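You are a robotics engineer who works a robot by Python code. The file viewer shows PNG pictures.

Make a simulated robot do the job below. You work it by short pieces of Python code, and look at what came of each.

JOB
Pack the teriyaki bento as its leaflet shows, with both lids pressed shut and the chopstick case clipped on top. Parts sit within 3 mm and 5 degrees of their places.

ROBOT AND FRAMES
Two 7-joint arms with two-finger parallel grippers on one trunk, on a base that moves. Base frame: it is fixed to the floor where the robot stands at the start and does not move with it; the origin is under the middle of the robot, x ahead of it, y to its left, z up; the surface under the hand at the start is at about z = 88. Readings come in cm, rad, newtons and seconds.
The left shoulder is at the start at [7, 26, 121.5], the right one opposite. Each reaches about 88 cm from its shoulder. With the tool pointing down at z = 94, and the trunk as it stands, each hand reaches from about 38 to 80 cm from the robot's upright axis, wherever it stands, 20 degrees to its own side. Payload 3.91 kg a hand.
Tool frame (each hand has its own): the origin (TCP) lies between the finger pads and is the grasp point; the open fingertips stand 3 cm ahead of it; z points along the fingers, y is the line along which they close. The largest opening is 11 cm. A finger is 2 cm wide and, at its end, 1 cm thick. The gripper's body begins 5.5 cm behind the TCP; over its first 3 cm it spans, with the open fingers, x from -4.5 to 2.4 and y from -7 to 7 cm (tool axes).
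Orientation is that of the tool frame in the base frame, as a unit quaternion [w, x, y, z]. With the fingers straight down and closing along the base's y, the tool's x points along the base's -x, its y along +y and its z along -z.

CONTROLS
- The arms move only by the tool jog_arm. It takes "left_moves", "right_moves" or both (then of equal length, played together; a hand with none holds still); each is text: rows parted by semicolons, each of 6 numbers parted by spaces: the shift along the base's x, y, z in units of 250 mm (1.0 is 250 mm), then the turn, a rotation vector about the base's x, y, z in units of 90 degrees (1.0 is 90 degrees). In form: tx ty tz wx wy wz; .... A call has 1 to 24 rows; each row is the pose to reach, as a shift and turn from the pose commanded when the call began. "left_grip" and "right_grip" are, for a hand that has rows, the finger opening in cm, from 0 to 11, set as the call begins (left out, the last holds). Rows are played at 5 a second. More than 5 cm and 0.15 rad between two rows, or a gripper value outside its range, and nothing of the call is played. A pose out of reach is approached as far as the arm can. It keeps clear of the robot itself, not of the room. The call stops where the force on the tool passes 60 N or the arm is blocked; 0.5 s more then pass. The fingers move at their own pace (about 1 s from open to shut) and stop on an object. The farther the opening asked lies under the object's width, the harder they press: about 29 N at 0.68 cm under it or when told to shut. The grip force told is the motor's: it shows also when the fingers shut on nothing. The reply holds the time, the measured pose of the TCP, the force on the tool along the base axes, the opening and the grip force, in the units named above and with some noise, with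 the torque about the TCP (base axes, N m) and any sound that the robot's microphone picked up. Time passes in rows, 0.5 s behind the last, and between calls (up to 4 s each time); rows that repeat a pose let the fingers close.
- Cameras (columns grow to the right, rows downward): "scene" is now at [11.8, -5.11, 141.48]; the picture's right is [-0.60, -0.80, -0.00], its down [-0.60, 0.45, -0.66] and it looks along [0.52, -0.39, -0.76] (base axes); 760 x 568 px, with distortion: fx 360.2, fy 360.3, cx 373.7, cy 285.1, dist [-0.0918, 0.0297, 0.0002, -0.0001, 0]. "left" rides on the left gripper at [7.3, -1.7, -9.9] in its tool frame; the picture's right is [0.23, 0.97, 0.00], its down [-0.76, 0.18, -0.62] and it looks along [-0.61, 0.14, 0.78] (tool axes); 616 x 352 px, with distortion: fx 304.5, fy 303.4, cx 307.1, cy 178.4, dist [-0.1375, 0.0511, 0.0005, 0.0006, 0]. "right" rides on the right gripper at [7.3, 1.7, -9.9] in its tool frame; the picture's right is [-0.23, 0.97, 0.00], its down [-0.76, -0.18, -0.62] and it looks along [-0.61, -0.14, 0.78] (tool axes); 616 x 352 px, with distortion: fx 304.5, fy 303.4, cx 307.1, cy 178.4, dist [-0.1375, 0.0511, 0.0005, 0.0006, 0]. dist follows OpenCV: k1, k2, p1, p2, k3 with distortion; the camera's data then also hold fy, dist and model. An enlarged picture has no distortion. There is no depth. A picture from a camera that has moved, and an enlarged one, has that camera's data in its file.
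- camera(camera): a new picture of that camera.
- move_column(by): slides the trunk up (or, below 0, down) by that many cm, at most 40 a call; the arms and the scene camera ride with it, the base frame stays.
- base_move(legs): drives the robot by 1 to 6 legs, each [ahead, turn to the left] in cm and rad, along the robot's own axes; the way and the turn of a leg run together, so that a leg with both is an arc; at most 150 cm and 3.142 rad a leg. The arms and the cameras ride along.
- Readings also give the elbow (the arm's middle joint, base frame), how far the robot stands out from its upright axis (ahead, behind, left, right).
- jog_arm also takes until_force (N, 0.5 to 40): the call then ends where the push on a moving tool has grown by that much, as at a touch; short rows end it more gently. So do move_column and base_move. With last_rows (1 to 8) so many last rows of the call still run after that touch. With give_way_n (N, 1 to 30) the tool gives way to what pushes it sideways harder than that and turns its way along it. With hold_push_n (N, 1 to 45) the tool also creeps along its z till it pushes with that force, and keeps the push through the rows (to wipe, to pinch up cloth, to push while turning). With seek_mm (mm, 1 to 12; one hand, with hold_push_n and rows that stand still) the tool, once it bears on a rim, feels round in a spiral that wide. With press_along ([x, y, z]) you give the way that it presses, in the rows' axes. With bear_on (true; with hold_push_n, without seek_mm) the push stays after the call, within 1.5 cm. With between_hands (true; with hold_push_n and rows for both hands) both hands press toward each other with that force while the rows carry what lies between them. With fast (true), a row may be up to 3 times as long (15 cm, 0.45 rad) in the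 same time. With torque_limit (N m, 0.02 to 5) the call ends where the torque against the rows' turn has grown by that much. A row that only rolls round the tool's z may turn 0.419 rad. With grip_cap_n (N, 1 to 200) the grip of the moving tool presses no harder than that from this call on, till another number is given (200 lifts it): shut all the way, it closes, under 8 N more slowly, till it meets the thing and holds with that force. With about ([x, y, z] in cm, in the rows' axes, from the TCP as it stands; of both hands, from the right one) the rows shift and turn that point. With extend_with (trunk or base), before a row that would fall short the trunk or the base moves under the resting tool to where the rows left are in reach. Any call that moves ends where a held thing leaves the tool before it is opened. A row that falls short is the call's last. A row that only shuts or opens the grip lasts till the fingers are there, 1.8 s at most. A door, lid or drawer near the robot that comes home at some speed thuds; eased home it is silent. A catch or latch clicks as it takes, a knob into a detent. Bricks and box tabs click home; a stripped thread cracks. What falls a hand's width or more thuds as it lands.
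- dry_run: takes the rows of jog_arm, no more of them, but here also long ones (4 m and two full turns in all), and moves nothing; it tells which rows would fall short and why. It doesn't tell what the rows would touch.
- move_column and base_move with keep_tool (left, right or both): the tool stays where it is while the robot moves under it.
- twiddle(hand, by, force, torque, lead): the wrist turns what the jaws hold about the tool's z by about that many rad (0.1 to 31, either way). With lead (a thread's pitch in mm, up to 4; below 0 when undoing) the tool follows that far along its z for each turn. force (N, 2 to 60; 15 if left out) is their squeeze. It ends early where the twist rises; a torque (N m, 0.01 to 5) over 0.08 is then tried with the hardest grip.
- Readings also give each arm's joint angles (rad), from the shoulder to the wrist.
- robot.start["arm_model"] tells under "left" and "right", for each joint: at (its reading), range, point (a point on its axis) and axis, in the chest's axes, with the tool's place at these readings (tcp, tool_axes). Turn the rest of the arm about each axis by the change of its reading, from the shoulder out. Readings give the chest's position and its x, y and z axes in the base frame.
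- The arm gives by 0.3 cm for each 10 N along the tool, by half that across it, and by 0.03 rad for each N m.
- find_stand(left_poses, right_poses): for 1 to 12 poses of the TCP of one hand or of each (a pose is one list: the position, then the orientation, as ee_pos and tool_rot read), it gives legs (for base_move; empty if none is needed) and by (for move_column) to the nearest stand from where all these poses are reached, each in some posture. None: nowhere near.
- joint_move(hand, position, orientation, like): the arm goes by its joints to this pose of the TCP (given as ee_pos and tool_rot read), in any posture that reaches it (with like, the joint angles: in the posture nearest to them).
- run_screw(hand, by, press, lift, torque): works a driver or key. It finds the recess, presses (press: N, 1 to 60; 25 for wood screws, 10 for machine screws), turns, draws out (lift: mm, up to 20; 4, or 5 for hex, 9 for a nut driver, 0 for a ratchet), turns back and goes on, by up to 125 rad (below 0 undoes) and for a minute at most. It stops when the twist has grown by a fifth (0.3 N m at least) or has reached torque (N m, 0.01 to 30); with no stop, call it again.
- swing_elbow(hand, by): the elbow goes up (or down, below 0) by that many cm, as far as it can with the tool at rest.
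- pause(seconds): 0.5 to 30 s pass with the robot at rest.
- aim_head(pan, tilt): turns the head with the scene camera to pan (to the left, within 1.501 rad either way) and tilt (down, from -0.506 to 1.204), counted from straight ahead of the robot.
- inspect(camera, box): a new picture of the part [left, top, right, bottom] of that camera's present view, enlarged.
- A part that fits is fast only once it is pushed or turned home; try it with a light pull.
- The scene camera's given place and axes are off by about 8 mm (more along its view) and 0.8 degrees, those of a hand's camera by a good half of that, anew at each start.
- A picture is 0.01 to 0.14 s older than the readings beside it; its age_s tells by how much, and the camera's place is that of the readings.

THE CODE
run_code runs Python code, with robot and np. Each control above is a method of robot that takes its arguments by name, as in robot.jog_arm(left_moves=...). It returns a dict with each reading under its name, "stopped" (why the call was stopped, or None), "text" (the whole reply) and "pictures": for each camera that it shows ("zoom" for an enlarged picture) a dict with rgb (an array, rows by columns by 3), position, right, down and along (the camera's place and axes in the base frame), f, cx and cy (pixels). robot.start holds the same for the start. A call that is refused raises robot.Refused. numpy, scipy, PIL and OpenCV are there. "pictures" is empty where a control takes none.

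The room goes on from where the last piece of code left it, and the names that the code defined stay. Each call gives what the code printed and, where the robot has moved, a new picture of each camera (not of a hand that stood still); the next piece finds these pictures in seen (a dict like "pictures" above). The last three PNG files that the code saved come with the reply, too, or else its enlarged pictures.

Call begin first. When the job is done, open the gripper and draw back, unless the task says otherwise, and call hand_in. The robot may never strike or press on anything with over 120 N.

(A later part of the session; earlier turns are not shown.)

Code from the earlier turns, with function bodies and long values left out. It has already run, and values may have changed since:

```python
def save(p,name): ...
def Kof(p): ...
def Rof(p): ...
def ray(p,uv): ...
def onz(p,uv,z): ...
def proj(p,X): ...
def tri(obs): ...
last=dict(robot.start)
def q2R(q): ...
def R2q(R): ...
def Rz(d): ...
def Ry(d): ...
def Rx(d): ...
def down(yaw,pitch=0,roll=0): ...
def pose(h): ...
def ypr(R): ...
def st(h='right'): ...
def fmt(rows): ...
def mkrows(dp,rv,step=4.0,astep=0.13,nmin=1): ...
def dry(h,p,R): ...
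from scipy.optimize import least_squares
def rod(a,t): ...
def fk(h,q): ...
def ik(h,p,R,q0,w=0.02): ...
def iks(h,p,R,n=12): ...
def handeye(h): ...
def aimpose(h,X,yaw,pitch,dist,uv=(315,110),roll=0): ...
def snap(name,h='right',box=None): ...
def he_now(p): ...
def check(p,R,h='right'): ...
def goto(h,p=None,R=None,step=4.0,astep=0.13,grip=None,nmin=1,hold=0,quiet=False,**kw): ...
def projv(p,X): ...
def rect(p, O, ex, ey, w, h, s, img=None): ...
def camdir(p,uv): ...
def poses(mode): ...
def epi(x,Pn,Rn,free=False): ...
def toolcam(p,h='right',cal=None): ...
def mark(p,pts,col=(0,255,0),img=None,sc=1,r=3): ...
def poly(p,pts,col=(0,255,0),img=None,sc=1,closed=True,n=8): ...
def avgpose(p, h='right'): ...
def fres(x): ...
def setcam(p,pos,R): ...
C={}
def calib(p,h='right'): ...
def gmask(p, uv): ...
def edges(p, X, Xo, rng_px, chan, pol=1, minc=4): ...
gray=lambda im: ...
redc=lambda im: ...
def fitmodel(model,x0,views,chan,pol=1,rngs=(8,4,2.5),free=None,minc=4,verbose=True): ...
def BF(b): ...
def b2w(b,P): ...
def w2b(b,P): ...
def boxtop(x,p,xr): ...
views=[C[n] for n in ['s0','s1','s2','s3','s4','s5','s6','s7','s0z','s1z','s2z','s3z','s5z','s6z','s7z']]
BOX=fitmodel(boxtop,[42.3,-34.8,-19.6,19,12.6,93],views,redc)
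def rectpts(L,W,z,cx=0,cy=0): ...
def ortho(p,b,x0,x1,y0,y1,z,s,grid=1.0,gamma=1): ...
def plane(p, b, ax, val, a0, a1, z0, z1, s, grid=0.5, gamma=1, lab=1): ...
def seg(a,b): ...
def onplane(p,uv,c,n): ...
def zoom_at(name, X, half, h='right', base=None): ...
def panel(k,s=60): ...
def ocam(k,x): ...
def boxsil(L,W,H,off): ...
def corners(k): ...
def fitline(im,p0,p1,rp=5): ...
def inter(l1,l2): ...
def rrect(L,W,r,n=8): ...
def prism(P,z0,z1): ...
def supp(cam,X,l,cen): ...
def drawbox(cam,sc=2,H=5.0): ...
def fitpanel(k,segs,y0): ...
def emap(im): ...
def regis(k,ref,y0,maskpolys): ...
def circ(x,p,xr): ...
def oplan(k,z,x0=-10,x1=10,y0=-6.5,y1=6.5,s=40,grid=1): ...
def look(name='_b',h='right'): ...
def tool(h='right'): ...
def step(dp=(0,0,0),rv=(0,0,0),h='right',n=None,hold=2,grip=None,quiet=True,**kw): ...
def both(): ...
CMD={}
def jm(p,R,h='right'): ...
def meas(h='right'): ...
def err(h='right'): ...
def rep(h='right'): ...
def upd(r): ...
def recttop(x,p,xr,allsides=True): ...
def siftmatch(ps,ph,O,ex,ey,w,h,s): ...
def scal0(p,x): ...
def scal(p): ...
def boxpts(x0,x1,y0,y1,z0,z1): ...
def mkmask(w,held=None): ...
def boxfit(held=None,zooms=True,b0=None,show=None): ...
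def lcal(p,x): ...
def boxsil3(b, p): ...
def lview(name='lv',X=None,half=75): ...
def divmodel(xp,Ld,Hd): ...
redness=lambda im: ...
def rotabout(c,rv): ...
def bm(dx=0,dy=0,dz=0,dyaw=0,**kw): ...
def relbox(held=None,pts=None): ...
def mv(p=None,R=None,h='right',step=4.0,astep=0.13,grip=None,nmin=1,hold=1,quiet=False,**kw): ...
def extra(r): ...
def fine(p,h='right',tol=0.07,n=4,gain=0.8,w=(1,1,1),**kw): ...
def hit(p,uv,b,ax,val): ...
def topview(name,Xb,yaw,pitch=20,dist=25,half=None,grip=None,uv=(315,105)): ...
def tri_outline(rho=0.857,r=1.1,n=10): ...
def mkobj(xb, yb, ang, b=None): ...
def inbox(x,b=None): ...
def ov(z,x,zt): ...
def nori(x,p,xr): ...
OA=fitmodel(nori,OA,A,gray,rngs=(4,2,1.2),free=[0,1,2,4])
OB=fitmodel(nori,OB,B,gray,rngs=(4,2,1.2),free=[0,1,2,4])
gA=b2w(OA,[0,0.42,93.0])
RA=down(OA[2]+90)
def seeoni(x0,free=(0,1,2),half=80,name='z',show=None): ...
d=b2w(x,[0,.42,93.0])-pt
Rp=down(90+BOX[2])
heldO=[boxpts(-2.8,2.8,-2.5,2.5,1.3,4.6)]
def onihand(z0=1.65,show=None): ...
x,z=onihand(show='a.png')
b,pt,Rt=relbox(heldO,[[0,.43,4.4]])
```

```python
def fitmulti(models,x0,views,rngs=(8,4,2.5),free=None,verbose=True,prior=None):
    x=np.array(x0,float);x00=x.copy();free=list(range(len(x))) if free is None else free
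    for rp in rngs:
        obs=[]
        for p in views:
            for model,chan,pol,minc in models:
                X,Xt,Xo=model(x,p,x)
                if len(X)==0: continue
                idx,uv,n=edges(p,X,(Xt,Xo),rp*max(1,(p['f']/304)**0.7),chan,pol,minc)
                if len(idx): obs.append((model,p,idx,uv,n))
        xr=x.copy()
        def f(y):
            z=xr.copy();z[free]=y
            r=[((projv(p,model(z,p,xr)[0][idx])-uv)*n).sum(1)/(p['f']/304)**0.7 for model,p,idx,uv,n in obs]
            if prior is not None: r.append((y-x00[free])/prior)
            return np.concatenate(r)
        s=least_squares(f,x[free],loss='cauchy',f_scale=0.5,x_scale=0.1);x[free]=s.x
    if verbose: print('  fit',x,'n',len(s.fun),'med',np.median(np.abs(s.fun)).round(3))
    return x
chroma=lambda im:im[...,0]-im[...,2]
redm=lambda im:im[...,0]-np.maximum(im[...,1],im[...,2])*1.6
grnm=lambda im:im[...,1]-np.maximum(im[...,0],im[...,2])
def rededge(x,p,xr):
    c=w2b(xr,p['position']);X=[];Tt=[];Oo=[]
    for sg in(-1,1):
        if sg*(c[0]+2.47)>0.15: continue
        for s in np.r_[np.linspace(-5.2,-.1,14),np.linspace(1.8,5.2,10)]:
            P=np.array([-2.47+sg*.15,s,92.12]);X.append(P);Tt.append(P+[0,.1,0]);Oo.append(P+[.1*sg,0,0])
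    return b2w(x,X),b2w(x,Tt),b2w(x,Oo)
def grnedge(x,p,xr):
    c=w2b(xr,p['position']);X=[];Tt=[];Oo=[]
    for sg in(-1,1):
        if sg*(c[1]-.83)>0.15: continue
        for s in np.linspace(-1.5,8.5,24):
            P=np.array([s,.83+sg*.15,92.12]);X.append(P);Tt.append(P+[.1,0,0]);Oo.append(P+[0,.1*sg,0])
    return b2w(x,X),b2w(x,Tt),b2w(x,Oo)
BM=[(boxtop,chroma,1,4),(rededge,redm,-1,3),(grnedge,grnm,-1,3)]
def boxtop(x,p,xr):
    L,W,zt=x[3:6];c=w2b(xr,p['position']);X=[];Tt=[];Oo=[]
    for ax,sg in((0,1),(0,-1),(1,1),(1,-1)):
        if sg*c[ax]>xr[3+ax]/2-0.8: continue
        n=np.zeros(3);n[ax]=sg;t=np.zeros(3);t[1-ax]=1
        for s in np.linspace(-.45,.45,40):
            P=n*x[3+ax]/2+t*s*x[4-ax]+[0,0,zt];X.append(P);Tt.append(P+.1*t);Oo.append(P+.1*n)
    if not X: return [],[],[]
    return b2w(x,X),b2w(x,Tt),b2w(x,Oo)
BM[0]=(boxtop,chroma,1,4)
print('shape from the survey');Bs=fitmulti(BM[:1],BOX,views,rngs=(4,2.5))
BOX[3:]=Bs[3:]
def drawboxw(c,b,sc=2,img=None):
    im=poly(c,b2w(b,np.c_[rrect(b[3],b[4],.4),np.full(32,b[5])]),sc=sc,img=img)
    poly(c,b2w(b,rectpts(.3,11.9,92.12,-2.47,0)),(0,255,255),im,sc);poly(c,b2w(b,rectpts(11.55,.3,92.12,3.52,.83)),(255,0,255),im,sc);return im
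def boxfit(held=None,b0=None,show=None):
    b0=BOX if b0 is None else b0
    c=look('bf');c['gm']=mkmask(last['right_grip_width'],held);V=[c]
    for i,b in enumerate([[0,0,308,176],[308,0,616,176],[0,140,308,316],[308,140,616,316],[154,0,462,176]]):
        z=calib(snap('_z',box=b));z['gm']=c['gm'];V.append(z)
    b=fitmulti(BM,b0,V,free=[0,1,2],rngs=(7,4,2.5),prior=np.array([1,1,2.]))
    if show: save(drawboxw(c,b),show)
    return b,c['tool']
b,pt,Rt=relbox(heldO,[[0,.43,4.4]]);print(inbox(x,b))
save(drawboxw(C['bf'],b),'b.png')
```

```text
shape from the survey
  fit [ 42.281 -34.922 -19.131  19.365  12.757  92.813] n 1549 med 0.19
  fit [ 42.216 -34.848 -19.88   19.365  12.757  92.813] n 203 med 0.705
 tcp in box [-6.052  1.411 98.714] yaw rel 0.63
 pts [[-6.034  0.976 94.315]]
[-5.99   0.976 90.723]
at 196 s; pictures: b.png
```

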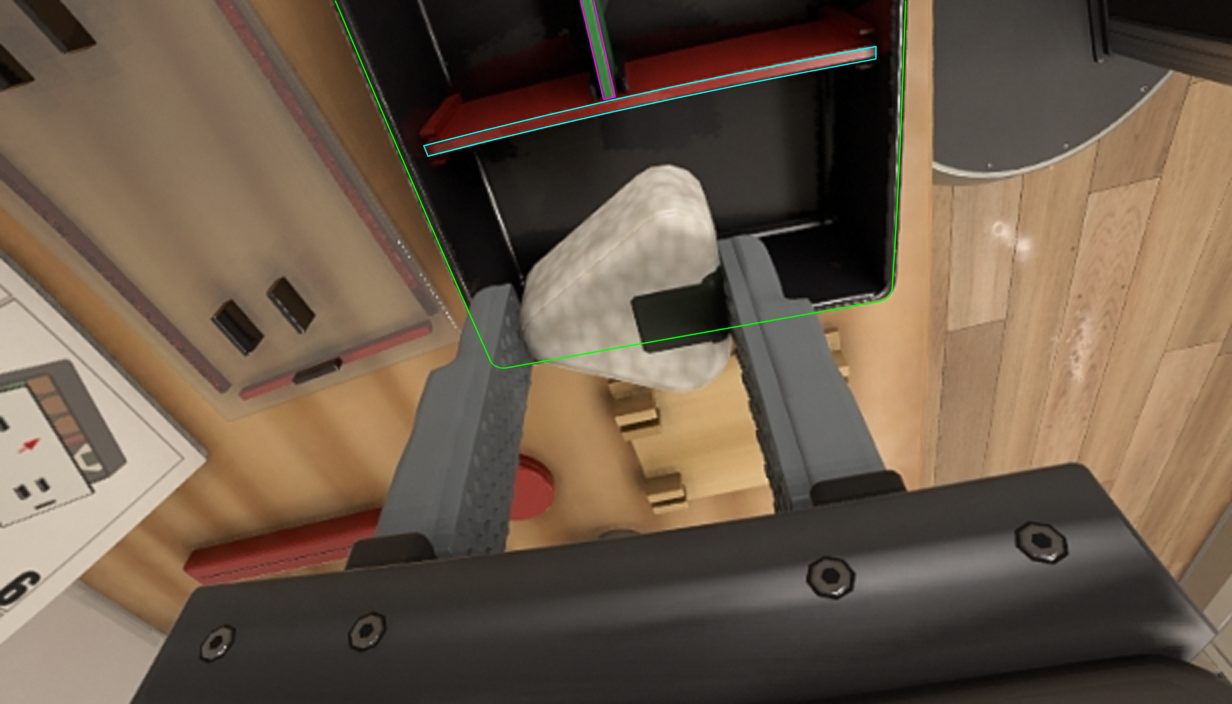

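```python
ZR=92.813
def rededge(x,p,xr):
    c=w2b(xr,p['position']);X=[];Tt=[];Oo=[]
    for sg in(-1,1):
        if sg*(c[0]+2.47)>0.15: continue
        for s in np.r_[np.linspace(-5.2,-.1,14),np.linspace(1.8,5.2,10)]:
            P=np.array([-2.47+sg*.15,s,x[5]-.69]);X.append(P);Tt.append(P+[0,.1,0]);Oo.append(P+[.1*sg,0,0])
    return b2w(x,X),b2w(x,Tt),b2w(x,Oo)
def grnedge(x,p,xr):
    c=w2b(xr,p['position']);X=[];Tt=[];Oo=[]
    for sg in(-1,1):
        if sg*(c[1]-.83)>0.15: continue
        for s in np.linspace(-1.5,8.5,24):
            P=np.array([s,.83+sg*.15,x[5]-.69]);X.append(P);Tt.append(P+[.1,0,0]);Oo.append(P+[0,.1*sg,0])
    return b2w(x,X),b2w(x,Tt),b2w(x,Oo)
BM=[(boxtop,chroma,1,4),(rededge,redm,-1,3),(grnedge,grnm,-1,3)]
def drawboxw(c,b,sc=2,img=None):
    im=poly(c,b2w(b,np.c_[rrect(b[3],b[4],.4),np.full(32,b[5])]),sc=sc,img=img)
    poly(c,b2w(b,rectpts(.3,11.9,b[5]-.69,-2.47,0)),(0,255,255),im,sc);poly(c,b2w(b,rectpts(11.55,.3,b[5]-.69,3.52,.83)),(255,0,255),im,sc);return im
def boxfit(held=None,b0=None,show=None):
    b0=BOX if b0 is None else b0
    c=look('bf');c['gm']=mkmask(last['right_grip_width'],held);V=[c]
    for i,b in enumerate([[0,0,308,176],[308,0,616,176],[0,140,308,316],[308,140,616,316],[154,0,462,176]]):
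        z=calib(snap('_z',box=b));z['gm']=c['gm'];V.append(z)
    b=fitmulti(BM,b0,V,free=[0,1,2,5],rngs=(7,4,2.5),prior=np.array([1,1,2.,.1]))
    if show: save(drawboxw(c,b),show)
    return b,c['tool']
def relbox(held=None,pts=None,show=None):
    b,(pt,Rt)=boxfit(held,show=show);dz=np.array([0,0,b[5]-ZR])
    print('  tcp in box',w2b(b,pt)-dz,'yaw rel',((ypr(Rt)[0]-b[2]+45)%90-45).round(2))
    if pts is not None: print('  pts',w2b(b,pt+np.array(pts)@Rt.T)-dz)
    return b,pt,Rt
b,pt,Rt=relbox(heldO,[[0.05,.43,4.4]])
r=bm(0,0,-4.6,nmin=8,hold=2,until_force=3)
b,pt,Rt=relbox(heldO,[[0.05,.43,4.4]],show='b.png')
```

```text
fit [ 42.196 -34.888 -19.696  19.365  12.757  92.947] n 204 med 0.245
  tcp in box [-6.091  1.436 98.58 ] yaw rel 0.45
  pts [[-6.025  1.001 94.181]]
t 199 p [ 45.66  -29.715  94.007] box [-5.973  1.527 94.007] ypr [70.651  0.147  0.13 ] e [ 0.057 -0.07   0.107] F [-0.08, 0.19, -0.81] T [0.02, 0.02, -0.01] w 4.84 gf 7.8
  fit [ 42.207 -34.855 -19.711  19.365  12.757  92.757] n 181 med 0.267
  tcp in box [-6.004  1.517 94.063] yaw rel 0.36
  pts [[-5.94   1.077 89.664]]
at 199 s; pictures: scene, right, b.png
```

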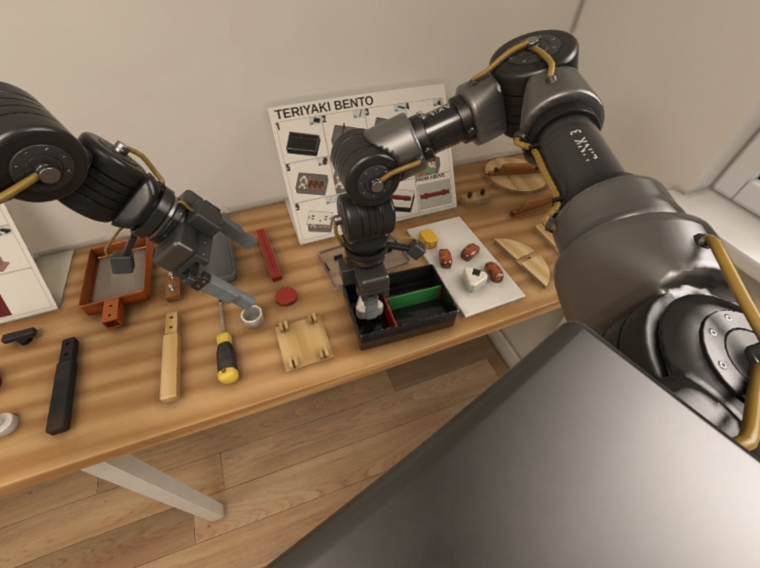

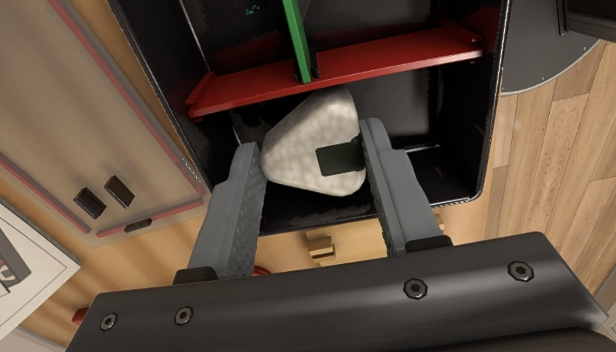

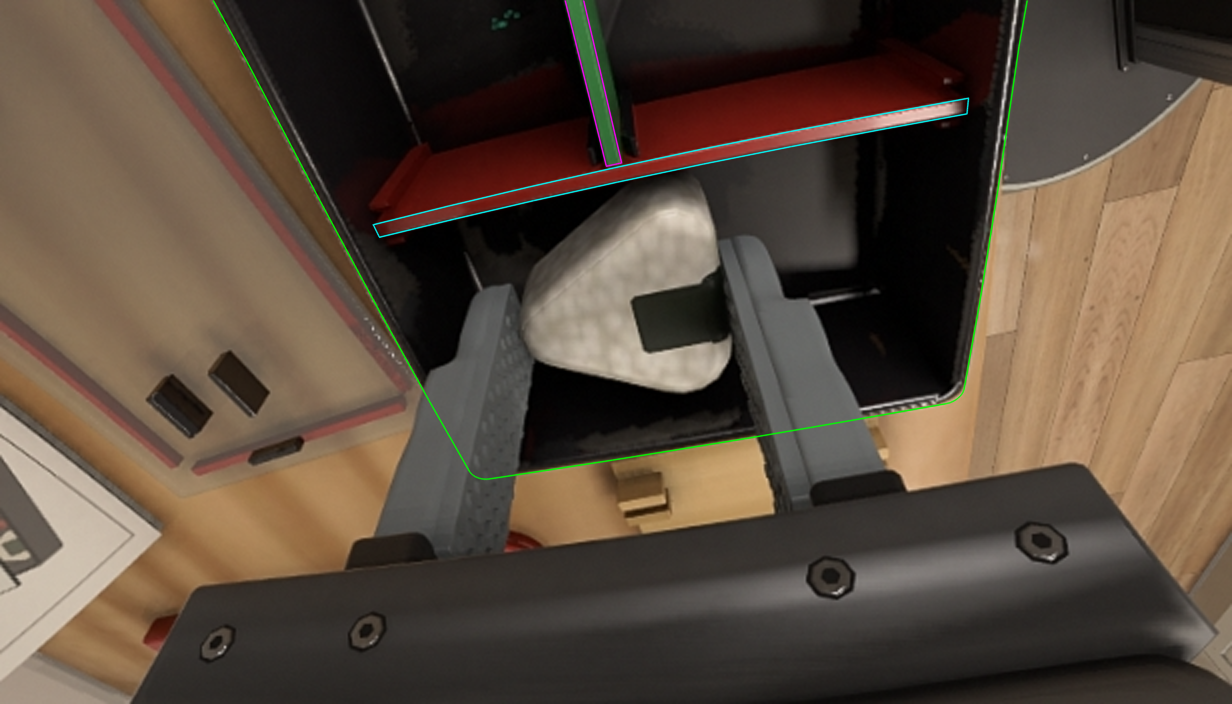

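```python
BOX[:3]=[42.22,-34.87,-19.55]
bm(-0.12,0,-0.6,dyaw=-0.3,hold=2,quiet=True)
r=bm(0,0,-1.2,nmin=12,hold=2,until_force=2)
b,pt,Rt=relbox(heldO,[[0.05,.43,4.4]])
mv(grip=5.35,hold=4)
def oni_in_box(x0,show=None):
    b,_=boxfit(heldO if last['right_grip_width']<6 else None)
    x0=list(x0);x0[3]=ZO+b[5]-ZR
    x,z=seeoni(x0,show=show);print('  onigiri in box',inbox(x,b));return x,b
pt,Rt=meas();ZO=pt[2]-1.65;print('ZO',ZO)
x,b=oni_in_box(mkobj(-6.05,1.05,90)+[ZO,.807],show='a.png')
```

```text
>> ['stopped in row 9 (right hand): the force on the tool changed by as much as was asked']
t 202 p [ 45.663 -29.576  92.641] box [-6.141  1.473 92.641] ypr [70.754  0.077  0.073] e [ 0.019 -0.044  0.   ] F [0.2, 1.0, -0.2] T [0.02, 0.02, 0.02] w 4.84 gf 7.4
  fit [ 42.224 -34.844 -19.717  19.365  12.757  92.764] n 182 med 0.273
  tcp in box [-6.12  1.46 92.69] yaw rel 0.47
  pts [[-6.061  1.024 88.29 ]]
t 203 p [ 45.672 -29.59   92.621] box [-6.131  1.486 92.621] ypr [70.756  0.075  0.08 ] e [ 0.028 -0.058 -0.02 ] F [0.14, -0.12, -0.12] T [0.0, -0.01, 0.05] w 5.31 gf 0.0
ZO 90.97089279918009
  fit [ 42.212 -34.842 -19.697  19.365  12.757  92.77 ] n 178 med 0.246
[ 45.249 -29.441 -19.182  90.928   0.807] n 48 med 0.162
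  centroid in tool [-0.004  0.446  1.694] ang 0.061111007620681335
  onigiri in box [-6.108  1.039 90.515]
at 203 s; pictures: scene, right, a.png
```

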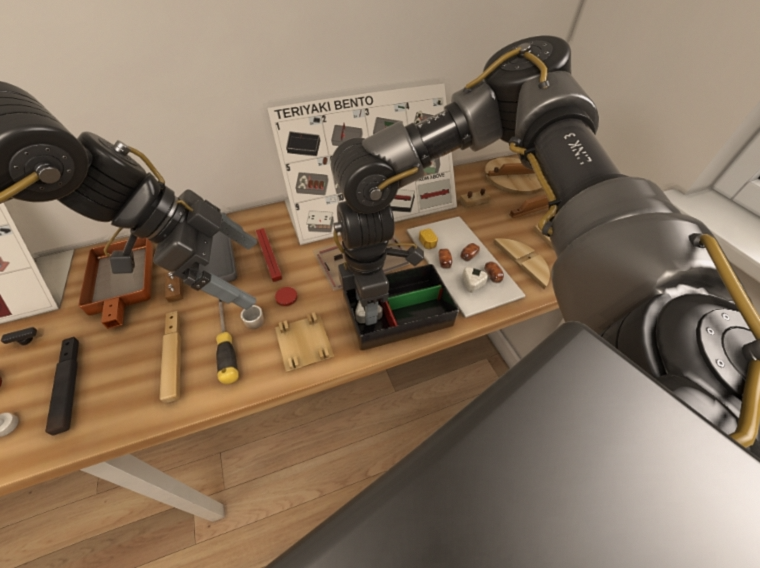

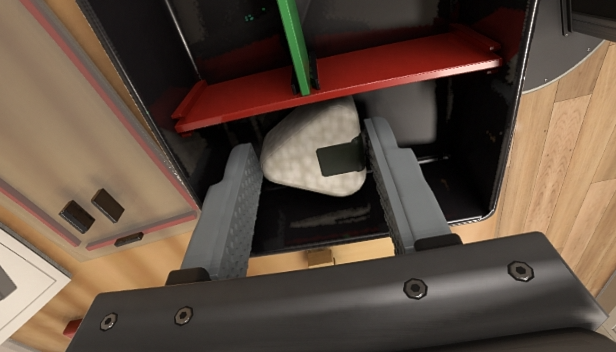

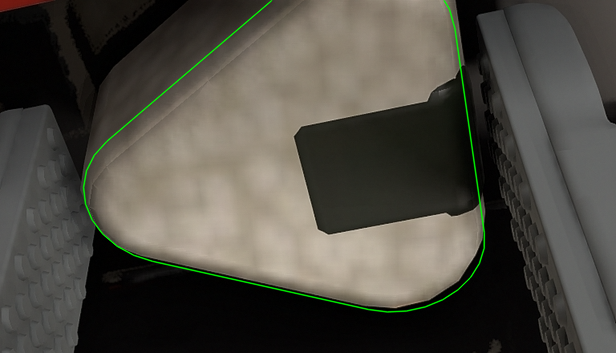

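```python
BOX[:3]=[42.22,-34.85,-19.65]
bm(0,0,4,nmin=4,quiet=True)
Rp=down(90+BOX[2])
mv(b2w(BOX,[-6.1,-2.45,96.5]),Rp,grip=0.0,hold=6,quiet=True)
mv(b2w(BOX,[-6.1,-2.45,92.1]),nmin=6,hold=2,until_force=3)
heldO=[]
x,b=oni_in_box(x);print(w2b(b,meas()[0]))
r=bm(0,1.9,0,nmin=12,hold=2,until_force=4)
x[:3]=mkobj(-6.1,2.55,90.5)
x,b=oni_in_box(x,show='a.png');print(w2b(b,meas()[0]))
```

```text
>> ['stopped in row 5 (right hand): the force on the tool changed by as much as was asked']
t 208 p [ 42.088 -28.253  94.159] box [-6.169 -2.342 94.159] ypr [70.167  0.088  0.085] e [0.124 0.029 0.   ] F [0.3, 0.5, 0.3] T [-0.02, 0.03, -0.01] w 0.04 gf 2.9
  fit [ 42.312 -34.889 -19.604  19.365  12.757  92.812] n 242 med 0.24
[ 45.277 -29.457 -19.56   90.969   0.807] n 34 med 0.031
  centroid in tool [ 0.046 -3.413  3.185] ang 0.2725993162835607
  onigiri in box [-6.112  0.971 90.044]
[-6.177 -2.437 94.159]
t 211 p [ 43.661 -28.877  94.287] box [-6.11  -0.652 94.287] ypr [70.199  0.066  0.088] e [-0.093  0.043  0.128] F [-1.47, 0.22, 3.2] T [-0.01, 0.0, 0.02] w 0.04 gf 2.9
  fit [ 42.202 -34.902 -19.641  19.365  12.757  92.832] n 243 med 0.249
Traceback (most recent call last):
  File "code60", line 10, in oni_in_box
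    x,z=seeoni(x0,show=show);print('  onigiri in box',inbox(x,b));return x,b
        ~~~~~~^^^^^^^^^^^^^^
  File "code55", line 7, in seeoni
    x=fitmodel(nori,x0,[z],gray,rngs=(6,3,1.5),free=list(free))
  File "code18", line 45, in fitmodel
    s=least_squares(f,x[free],loss='cauchy',f_scale=0.5,x_scale=0.1);x[free]=s.x
  File "code18", line 44, in f
    return np.concatenate([((projv(p,model(z,p,xr)[0][idx])-uv)*n).sum(1)/(p['f']/304)**0.7 for p,idx,uv,n in obs])
           ~~~~~~~~~~~~~~^^^^^^^^^^^^^^^^^^^^^^^^^^^^^^^^^^^^^^^^^^^^^^^^^^^^^^^^^^^^^^^^^^^^^^^^^^^^^^^^^^^^^^^^^^
ValueError: need at least one array to concatenate
at 211 s; pictures: scene, right, 462_zoom.png, 463_zoom.png, 465_zoom.png
```

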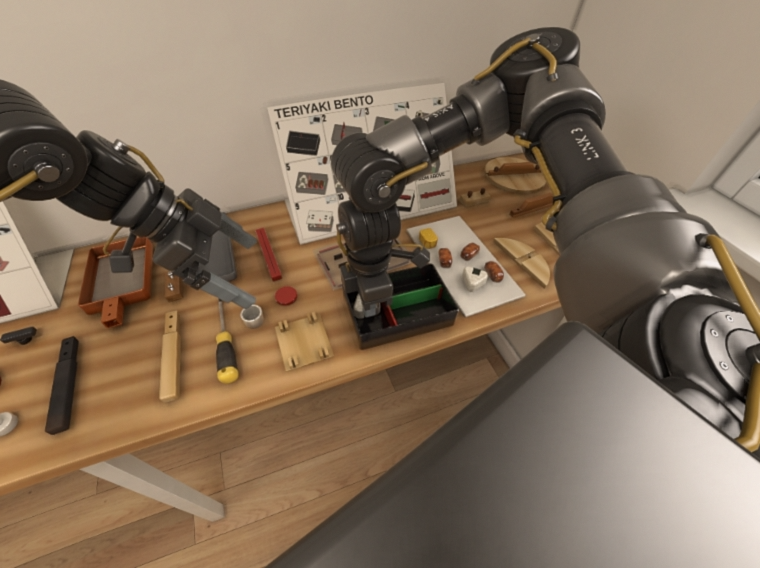

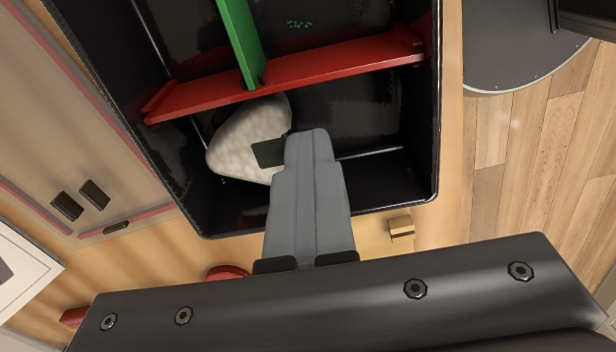

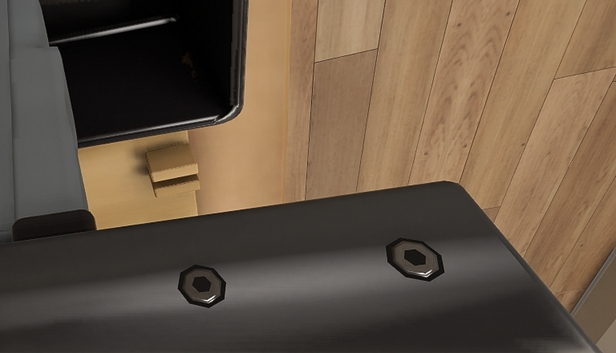

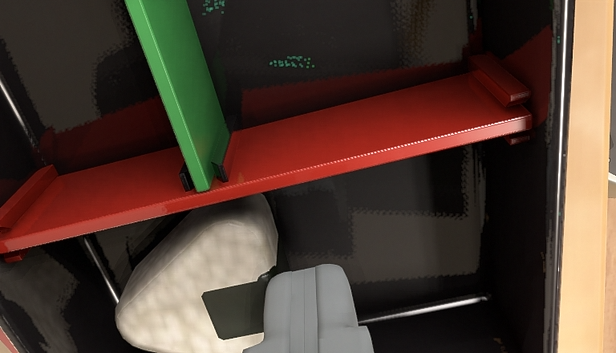

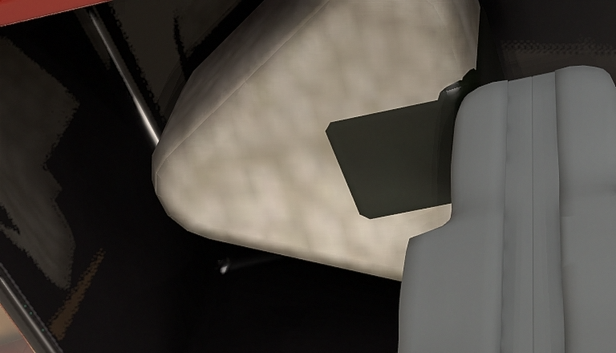

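```python
upd(robot.pause(seconds=1));rep()
z=zoom_at('z',b2w(BOX,[-6.1,1,91]),90)
q=lview(X=b2w(BOX,[-6,0,92]),half=55)
s=zoom_at('sz',b2w(BOX,[-5,0,92]),62,'scene')
save(ortho(z,BOX,-10,-2,-3,6,91.0,70),'a.png');save(q['rgb'][::-1,::-1],'b.png');save(s,'c.png')
```

```text
t 212 p [ 43.666 -28.877  94.287] box [-6.111 -0.646 94.287] ypr [70.197  0.067  0.084] e [-0.087  0.043  0.128] F [-1.3, -0.09, 3.26] T [0.02, 0.02, 0.01] w 0.04 gf 3.1
at 212 s; pictures: scene, a.png, b.png, c.png
```

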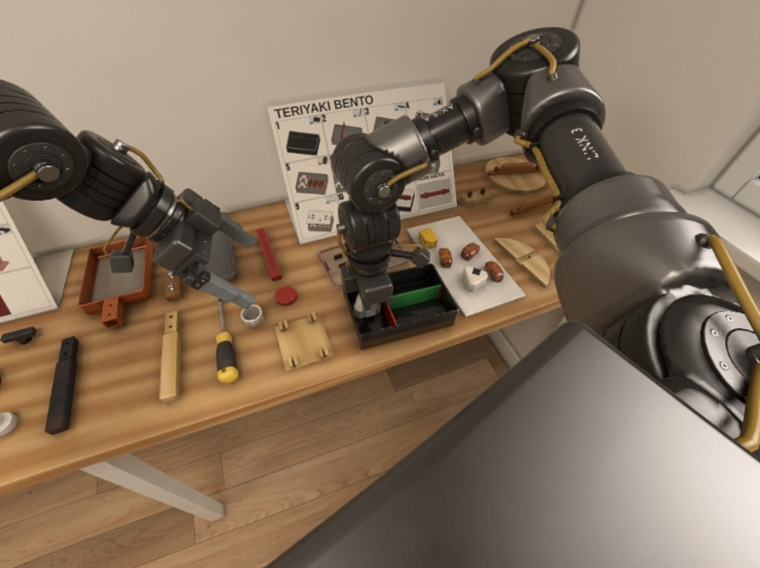

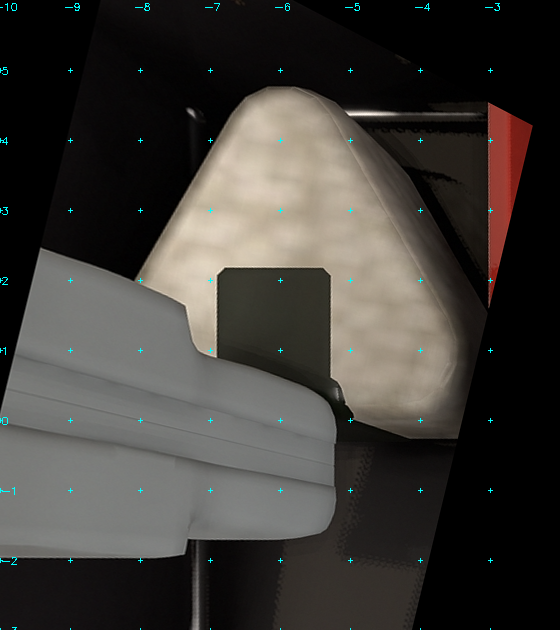

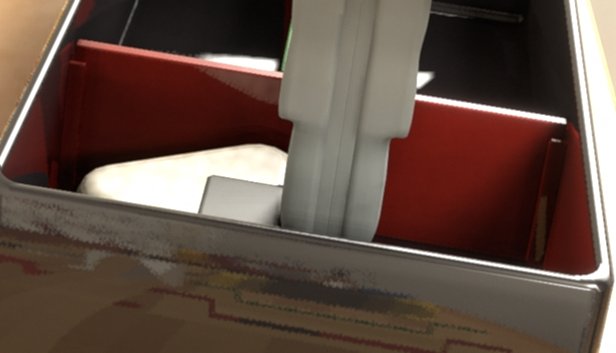

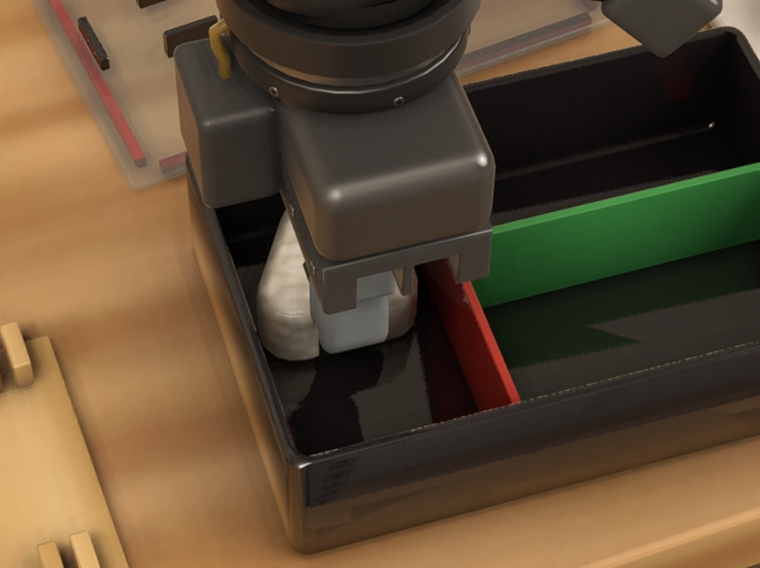

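```python
bm(0,0,1.2,nmin=3,quiet=True)
mv(b2w(BOX,[-6.1,-2.5,95.3]),quiet=True)
r=mv(b2w(BOX,[-6.1,-2.5,92.1]),nmin=12,hold=2,until_force=2.5)
x[:3]=mkobj(-6.1,2.13,90)
x,b=oni_in_box(x,show='a.png');print(w2b(b,meas()[0]))
```

```text
t 217 p [ 41.928 -28.215  92.117] box [-6.15  -2.507 92.117] ypr [70.203  0.097  0.059] e [0.011 0.049 0.017] F [0.04, 0.06, -0.17] T [0.0, -0.01, -0.01] w 0.04 gf 3.4
  fit [ 42.177 -34.911 -19.589  19.365  12.757  92.806] n 208 med 0.211
[ 46.259 -29.813 -19.838  90.964   0.807] n 48 med 0.123
  centroid in tool [ 0.034 -4.617  1.148] ang -0.04068938293924873
  onigiri in box [-6.172  2.136 89.751]
[-6.225 -2.48  92.117]
at 217 s; pictures: scene, right, a.png
```

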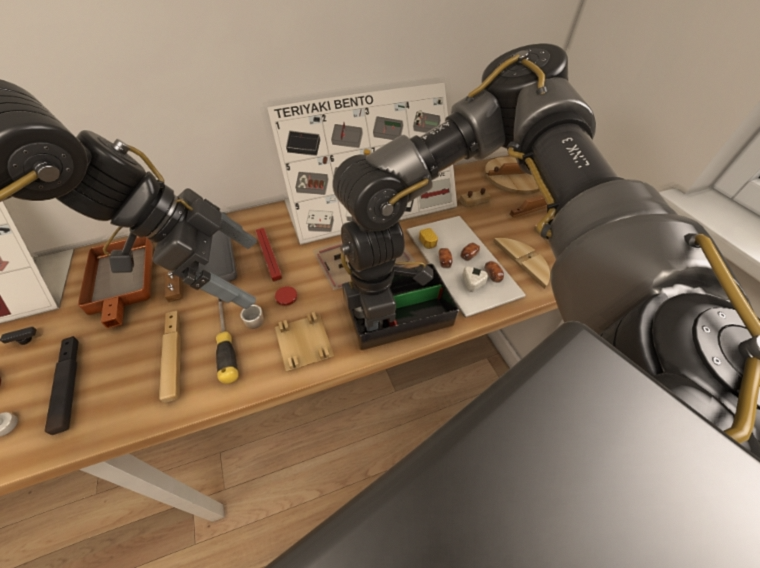

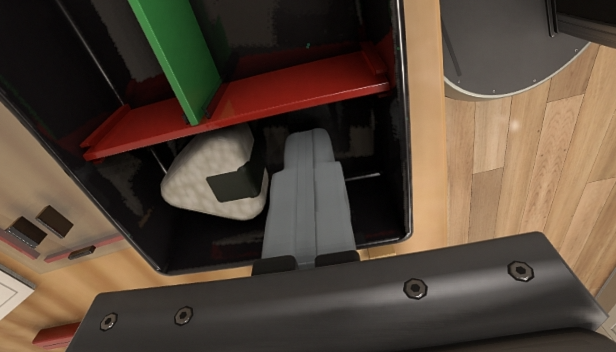

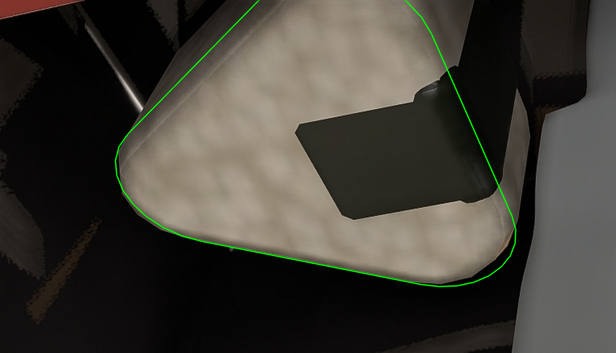

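```python
def seeoni(x0,free=(0,1,2),half=80,name='z',show=None,verbose=False):
    z=zoom_at(name,[x0[0],x0[1],x0[3]],half);z['gm']=mkmask(last['right_grip_width'])
    x=fitmodel(nori,x0,[z],gray,rngs=(10,4,1.5),free=list(free),verbose=verbose)
    pt,Rt=z['tool'];print('  centroid in tool',Rt.T@(np.array([x[0],x[1],x[3]])-pt),'ang',((x[2]+90-ypr(Rt)[0]+90)%180-90).round(2))
    if show: save(ov(z,x,x[3]-.3),show)
    return x,z
for dy in (0.9,0.25,0.25,0.25,0.25):
    r=bm(0.02,dy,0,nmin=4,hold=2,until_force=3,quiet=True)
    x,b=oni_in_box(x,show='a.png');print(w2b(b,meas()[0]),last.get('right_mean force'))
    if r['stopped']: break
q=lview(X=b2w(BOX,[-6,0,92]),half=55);save(q['rgb'][::-1,::-1],'b.png')
```

```text
fit [ 42.274 -34.926 -19.571  19.365  12.757  92.71 ] n 207 med 0.243
  centroid in tool [-0.106 -3.84   1.108] ang 0.21
  onigiri in box [-6.17   2.132 89.961]
[-6.082 -1.708 91.979] [0.07, 0.23, 0.11]
  fit [ 42.268 -34.92  -19.547  19.365  12.757  92.855] n 226 med 0.255
  centroid in tool [-0.104 -3.487  1.243] ang 0.12
  onigiri in box [-6.168  2.132 89.905]
[-6.08  -1.355 92.256] [-0.19, 0.1, -0.17]
  fit [ 42.323 -34.942 -19.594  19.365  12.757  92.804] n 219 med 0.273
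  centroid in tool [-0.065 -3.244  1.163] ang 0.09
  onigiri in box [-6.167  2.131 89.866]
[-6.117 -1.112 92.127] [0.25, 0.35, -0.13]
  fit [ 42.183 -34.874 -19.715  19.365  12.757  92.762] n 224 med 0.263
  centroid in tool [-0.111 -3.073  1.209] ang 0.04
  onigiri in box [-6.165  2.131 89.865]
[-6.065 -0.941 92.132] [0.05, -0.13, -0.05]
  fit [ 42.209 -34.84  -19.609  19.365  12.757  92.879] n 222 med 0.25
  centroid in tool [-0.138 -2.968  1.266] ang -0.17
  onigiri in box [-6.17   2.398 89.649]
[-6.043 -0.57  92.304] [-0.57, 0.03, 0.0]
at 224 s; pictures: scene, right, a.png, b.png
```

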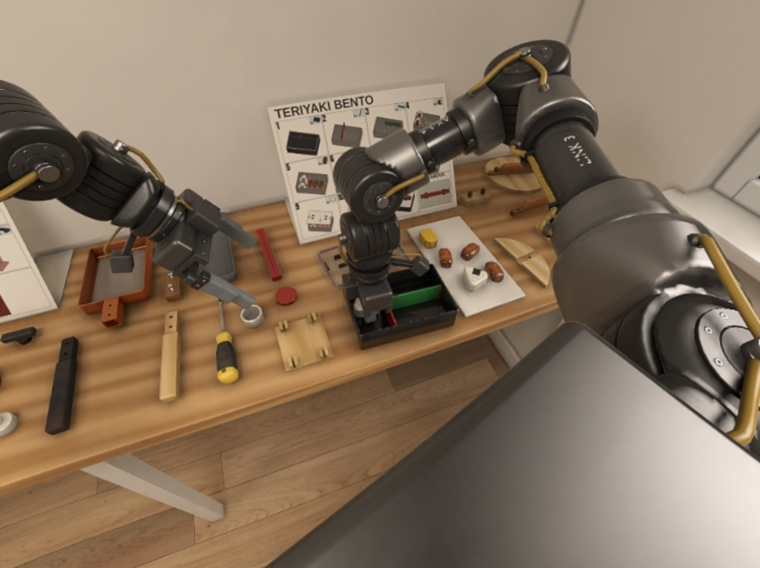

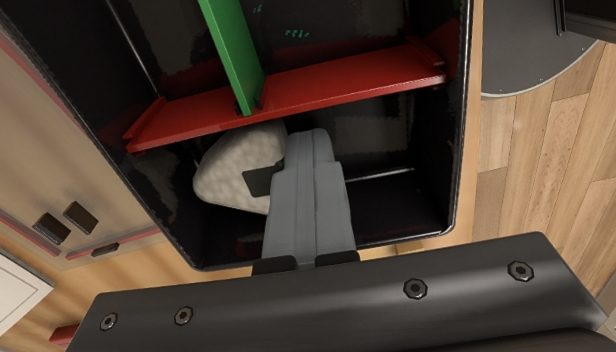

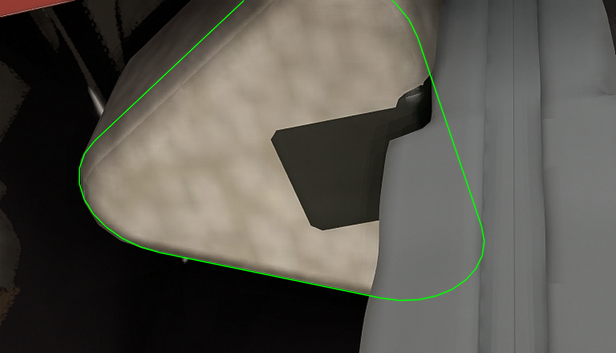

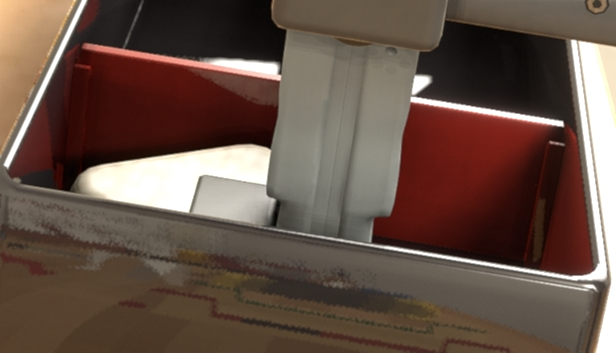

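```python
for dx,dy in ((0.1,0.35),(0.06,None)):
    if dy is None: dy=3.0-inbox(x,b)[1]
    r=bm(dx,dy,0,nmin=4,hold=2,until_force=4,quiet=True)
    x[:2]=x[:2]+dy*BF(BOX)[1][1,:2]
    x,b=oni_in_box(x,show='a.png');print(w2b(b,meas()[0]),last.get('right_mean force'))
    if r['stopped']: break
```

```text
fit [ 42.188 -34.89  -19.624  19.365  12.757  92.849] n 202 med 0.273
  centroid in tool [-0.192 -2.97   1.222] ang -0.07
  onigiri in box [-6.138  2.702 89.75 ]
[-5.957 -0.268 92.231] [-0.28, 0.11, -0.16]
  fit [ 42.272 -34.929 -19.661  19.365  12.757  92.767] n 203 med 0.253
  centroid in tool [-0.253 -2.966  1.176] ang 0.01
  onigiri in box [-6.111  2.982 89.859]
[-5.868  0.016 92.104] [-0.57, 0.16, -0.16]
at 227 s; pictures: scene, right, a.png
```

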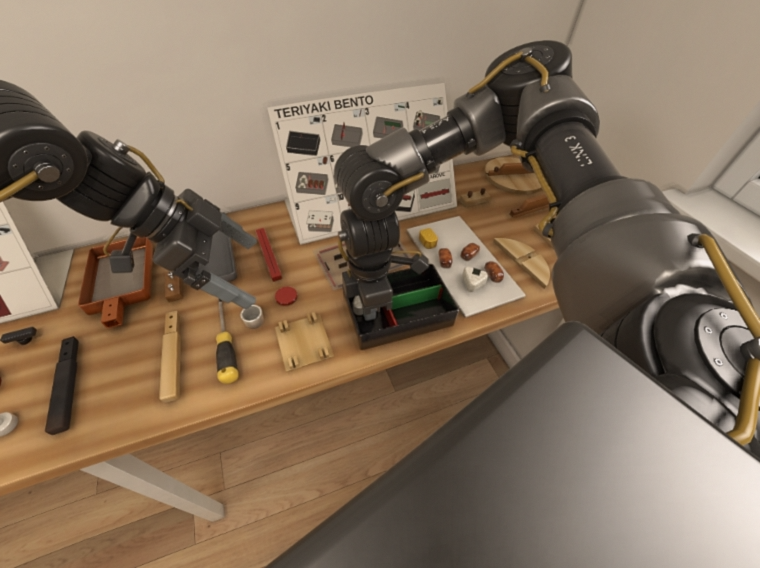

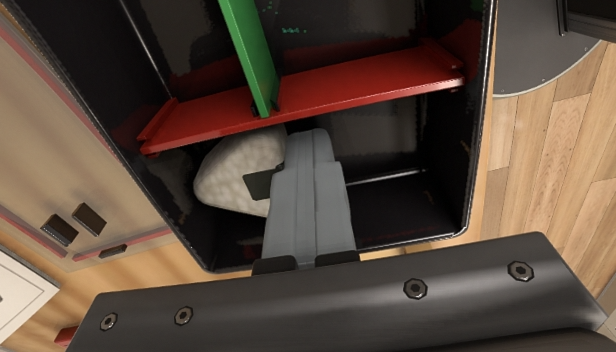

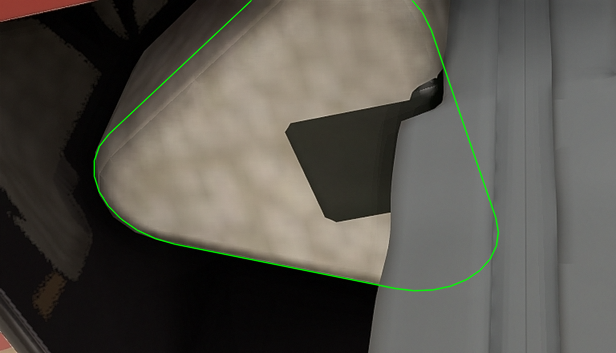

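```python
r=bm(0.0,0.07,0,nmin=2,hold=2,quiet=True)
bm(0,-0.8,0,nmin=3,hold=2,quiet=True)
x,b=oni_in_box(x);O1=x.copy()
bm(0,0,9,nmin=3,quiet=True)
gB=b2w(OB,[0,0.43,93.55]);RB=down(OB[2]+90)
mv(gB+[0,0,8],down(140),grip=6.0,quiet=True)
mv(gB+[0,0,8],RB,quiet=True)
mv(gB+[0,0,2.5],hold=2)
x,z=seeoni(OB,show='a.png',verbose=True)
pt,Rt=z['tool'];d=b2w(x,[0,.43,93.55])-pt;print(d)
```

```text
fit [ 42.249 -34.944 -19.667  19.365  12.757  92.895] n 207 med 0.265
  centroid in tool [-0.221 -3.676  1.218] ang 0.19
  onigiri in box [-6.112  3.003 90.034]
t 236 p [ 37.952 -51.921  96.236] box [17.512  1.721 96.236] ypr [-149.981   -0.24     0.006] e [0.008 0.084 0.186] F [0.91, -0.31, -0.52] T [0.02, 0.0, -0.04] w 6.0 gf 0.1
[ 38.082 -52.333 120.     91.3     0.813] n 48 med 0.086
  centroid in tool [-0.073  0.421  4.937] ang -0.02
[-0.085 -0.039 -2.686]
at 236 s; pictures: scene, right, a.png
```

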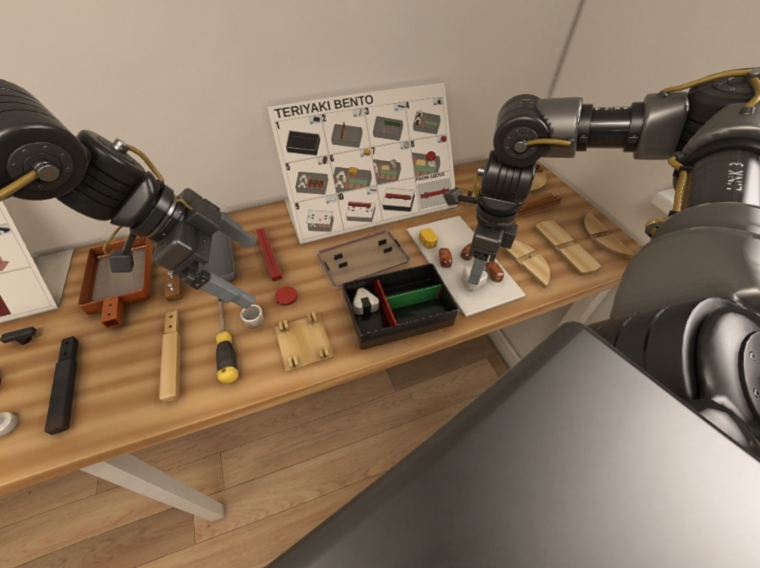

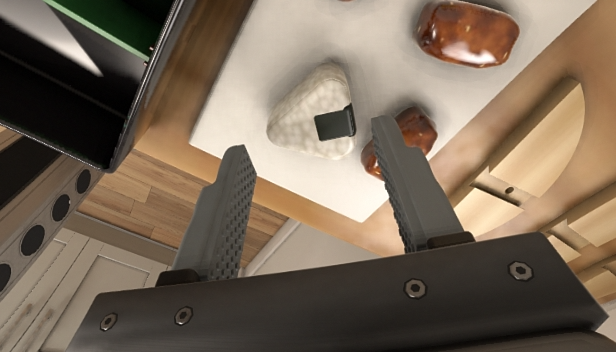

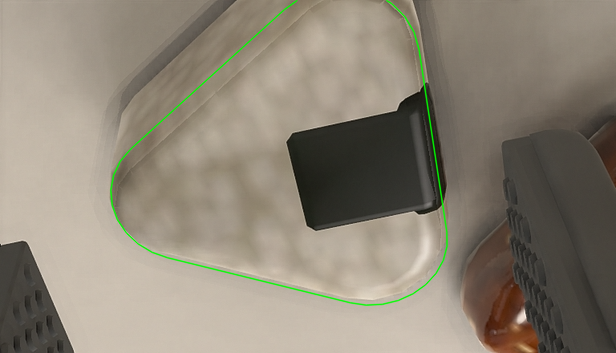

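```python
r=mv(CMD['right'][0]+d,nmin=6,until_force=4,hold=2)
assert not r['stopped']
x,z=seeoni(x,free=(0,1,2,3),verbose=True)
mv(grip=0,hold=10,grip_cap_n=7)
x,z=seeoni(x,free=(0,1,2,3),verbose=True)
mv(CMD['right'][0]+[0,0,2],nmin=6,hold=1)
x[3]+=2
x,z=seeoni(x,free=(0,1,2,3),show='a.png',verbose=True)
s=zoom_at('sz',x[[0,1,3]],62,'scene');save(s,'b.png')
```

```text
t 238 p [ 37.868 -52.047  93.415] box [17.659  1.684 93.415] ypr [-150.079   -0.176    0.036] e [ 0.009 -0.003  0.051] F [-0.2, -0.57, -0.31] T [0.0, -0.04, 0.01] w 6.0 gf 0.1
[ 38.12  -52.31  119.984  91.324   0.813] n 48 med 0.0
  centroid in tool [0.093 0.352 2.09 ] ang 0.06
t 242 p [ 37.862 -52.103  93.487] box [17.713  1.697 93.487] ypr [-149.998   -0.257   -0.11 ] e [ 0.003 -0.058  0.123] F [-0.04, 0.22, 0.5] T [0.0, -0.02, 0.0] w 4.81 gf 7.4
[ 38.183 -52.407 120.023  91.346   0.813] n 48 med 0.004
  centroid in tool [0.136 0.428 2.14 ] ang 0.02
t 243 p [ 37.855 -52.083  95.449] box [17.698  1.684 95.449] ypr [-149.991   -0.206   -0.047] e [-0.004 -0.039  0.085] F [-0.7, 0.7, -0.2] T [0.0, -0.01, 0.02] w 4.81 gf 7.3
[ 38.173 -52.391 120.056  93.303   0.813] n 48 med 0.021
  centroid in tool [0.129 0.428 2.145] ang 0.05
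at 243 s; pictures: scene, right, a.png, b.png
```

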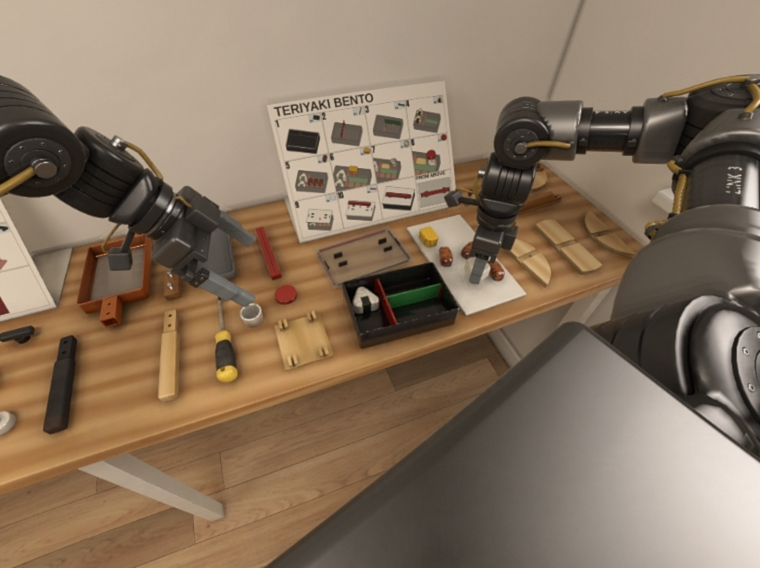

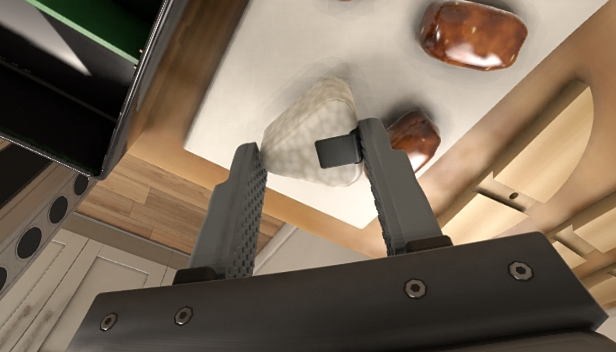

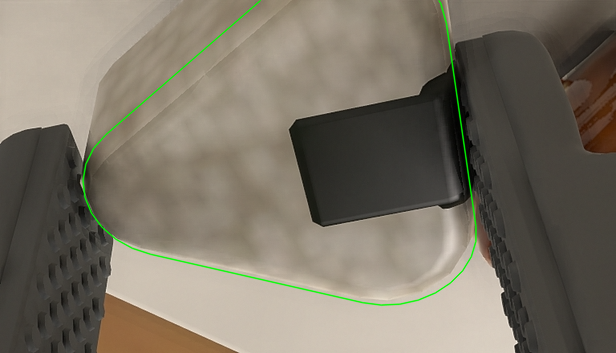

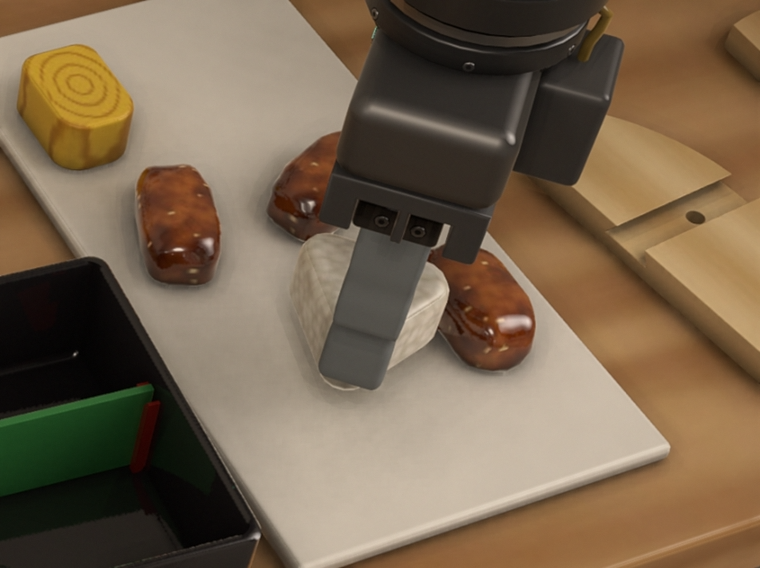

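```python
BOX[:3]=[42.24,-34.91,-19.63]
mv(CMD['right'][0]+[0,0,5],nmin=2,quiet=True)
Rp=down(90+BOX[2])
mv(b2w(BOX,[-3,-2.1,100.5]),down(140),step=3,astep=.11,quiet=True)
mv(b2w(BOX,[-6.2,-2.1,99.5]),Rp,step=3,astep=.11,hold=2)
heldO=[boxpts(-2.8,2.8,-2.5,2.5,1.8,5.0)]
b,pt,Rt=relbox(heldO,[[0.13,.43,4.9]])
x,z=onihand(2.145)
r=mv(b2w(BOX,[-6.2,-2.1,95.3]),nmin=12,hold=2,until_force=3.5)
b,pt,Rt=relbox(heldO,[[0.13,.43,4.9],[0,3.42,3],[0,-3.42,3]],show='b.png')
q=lview(X=b2w(BOX,[-6,-1.5,92]),half=55);save(q['rgb'][::-1,::-1],'c.png')
```

```text
t 250 p [ 42.435 -28.389  99.561] box [-6.207 -2.007 99.561] ypr [70.409  0.007  0.122] e [ 0.09  -0.024  0.061] F [0.37, 0.24, -0.92] T [0.0, 0.0, 0.0] w 4.81 gf 7.7
  fit [ 42.231 -34.875 -19.714  19.365  12.757  92.777] n 200 med 0.217
  tcp in box [-6.175 -1.996 99.597] yaw rel 0.12
  pts [[-6.043 -2.436 94.697]]
  centroid in tool [0.161 0.431 2.108] ang -0.1
t 253 p [ 42.383 -28.312  95.343] box [-6.263 -2.082 95.343] ypr [70.394 -0.015  0.12 ] e [0.038 0.053 0.043] F [0.21, 0.12, -0.55] T [-0.02, -0.01, -0.02] w 4.81 gf 7.8
  fit [ 42.228 -34.853 -19.681  19.365  12.757  92.865] n 148 med 0.236
  tcp in box [-6.211 -2.057 95.291] yaw rel 0.07
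  pts [[-6.082 -2.497 90.392]
 [-6.207 -5.483 92.298]
 [-6.216  1.357 92.284]]
at 253 s; pictures: scene, right, b.png, c.png
```

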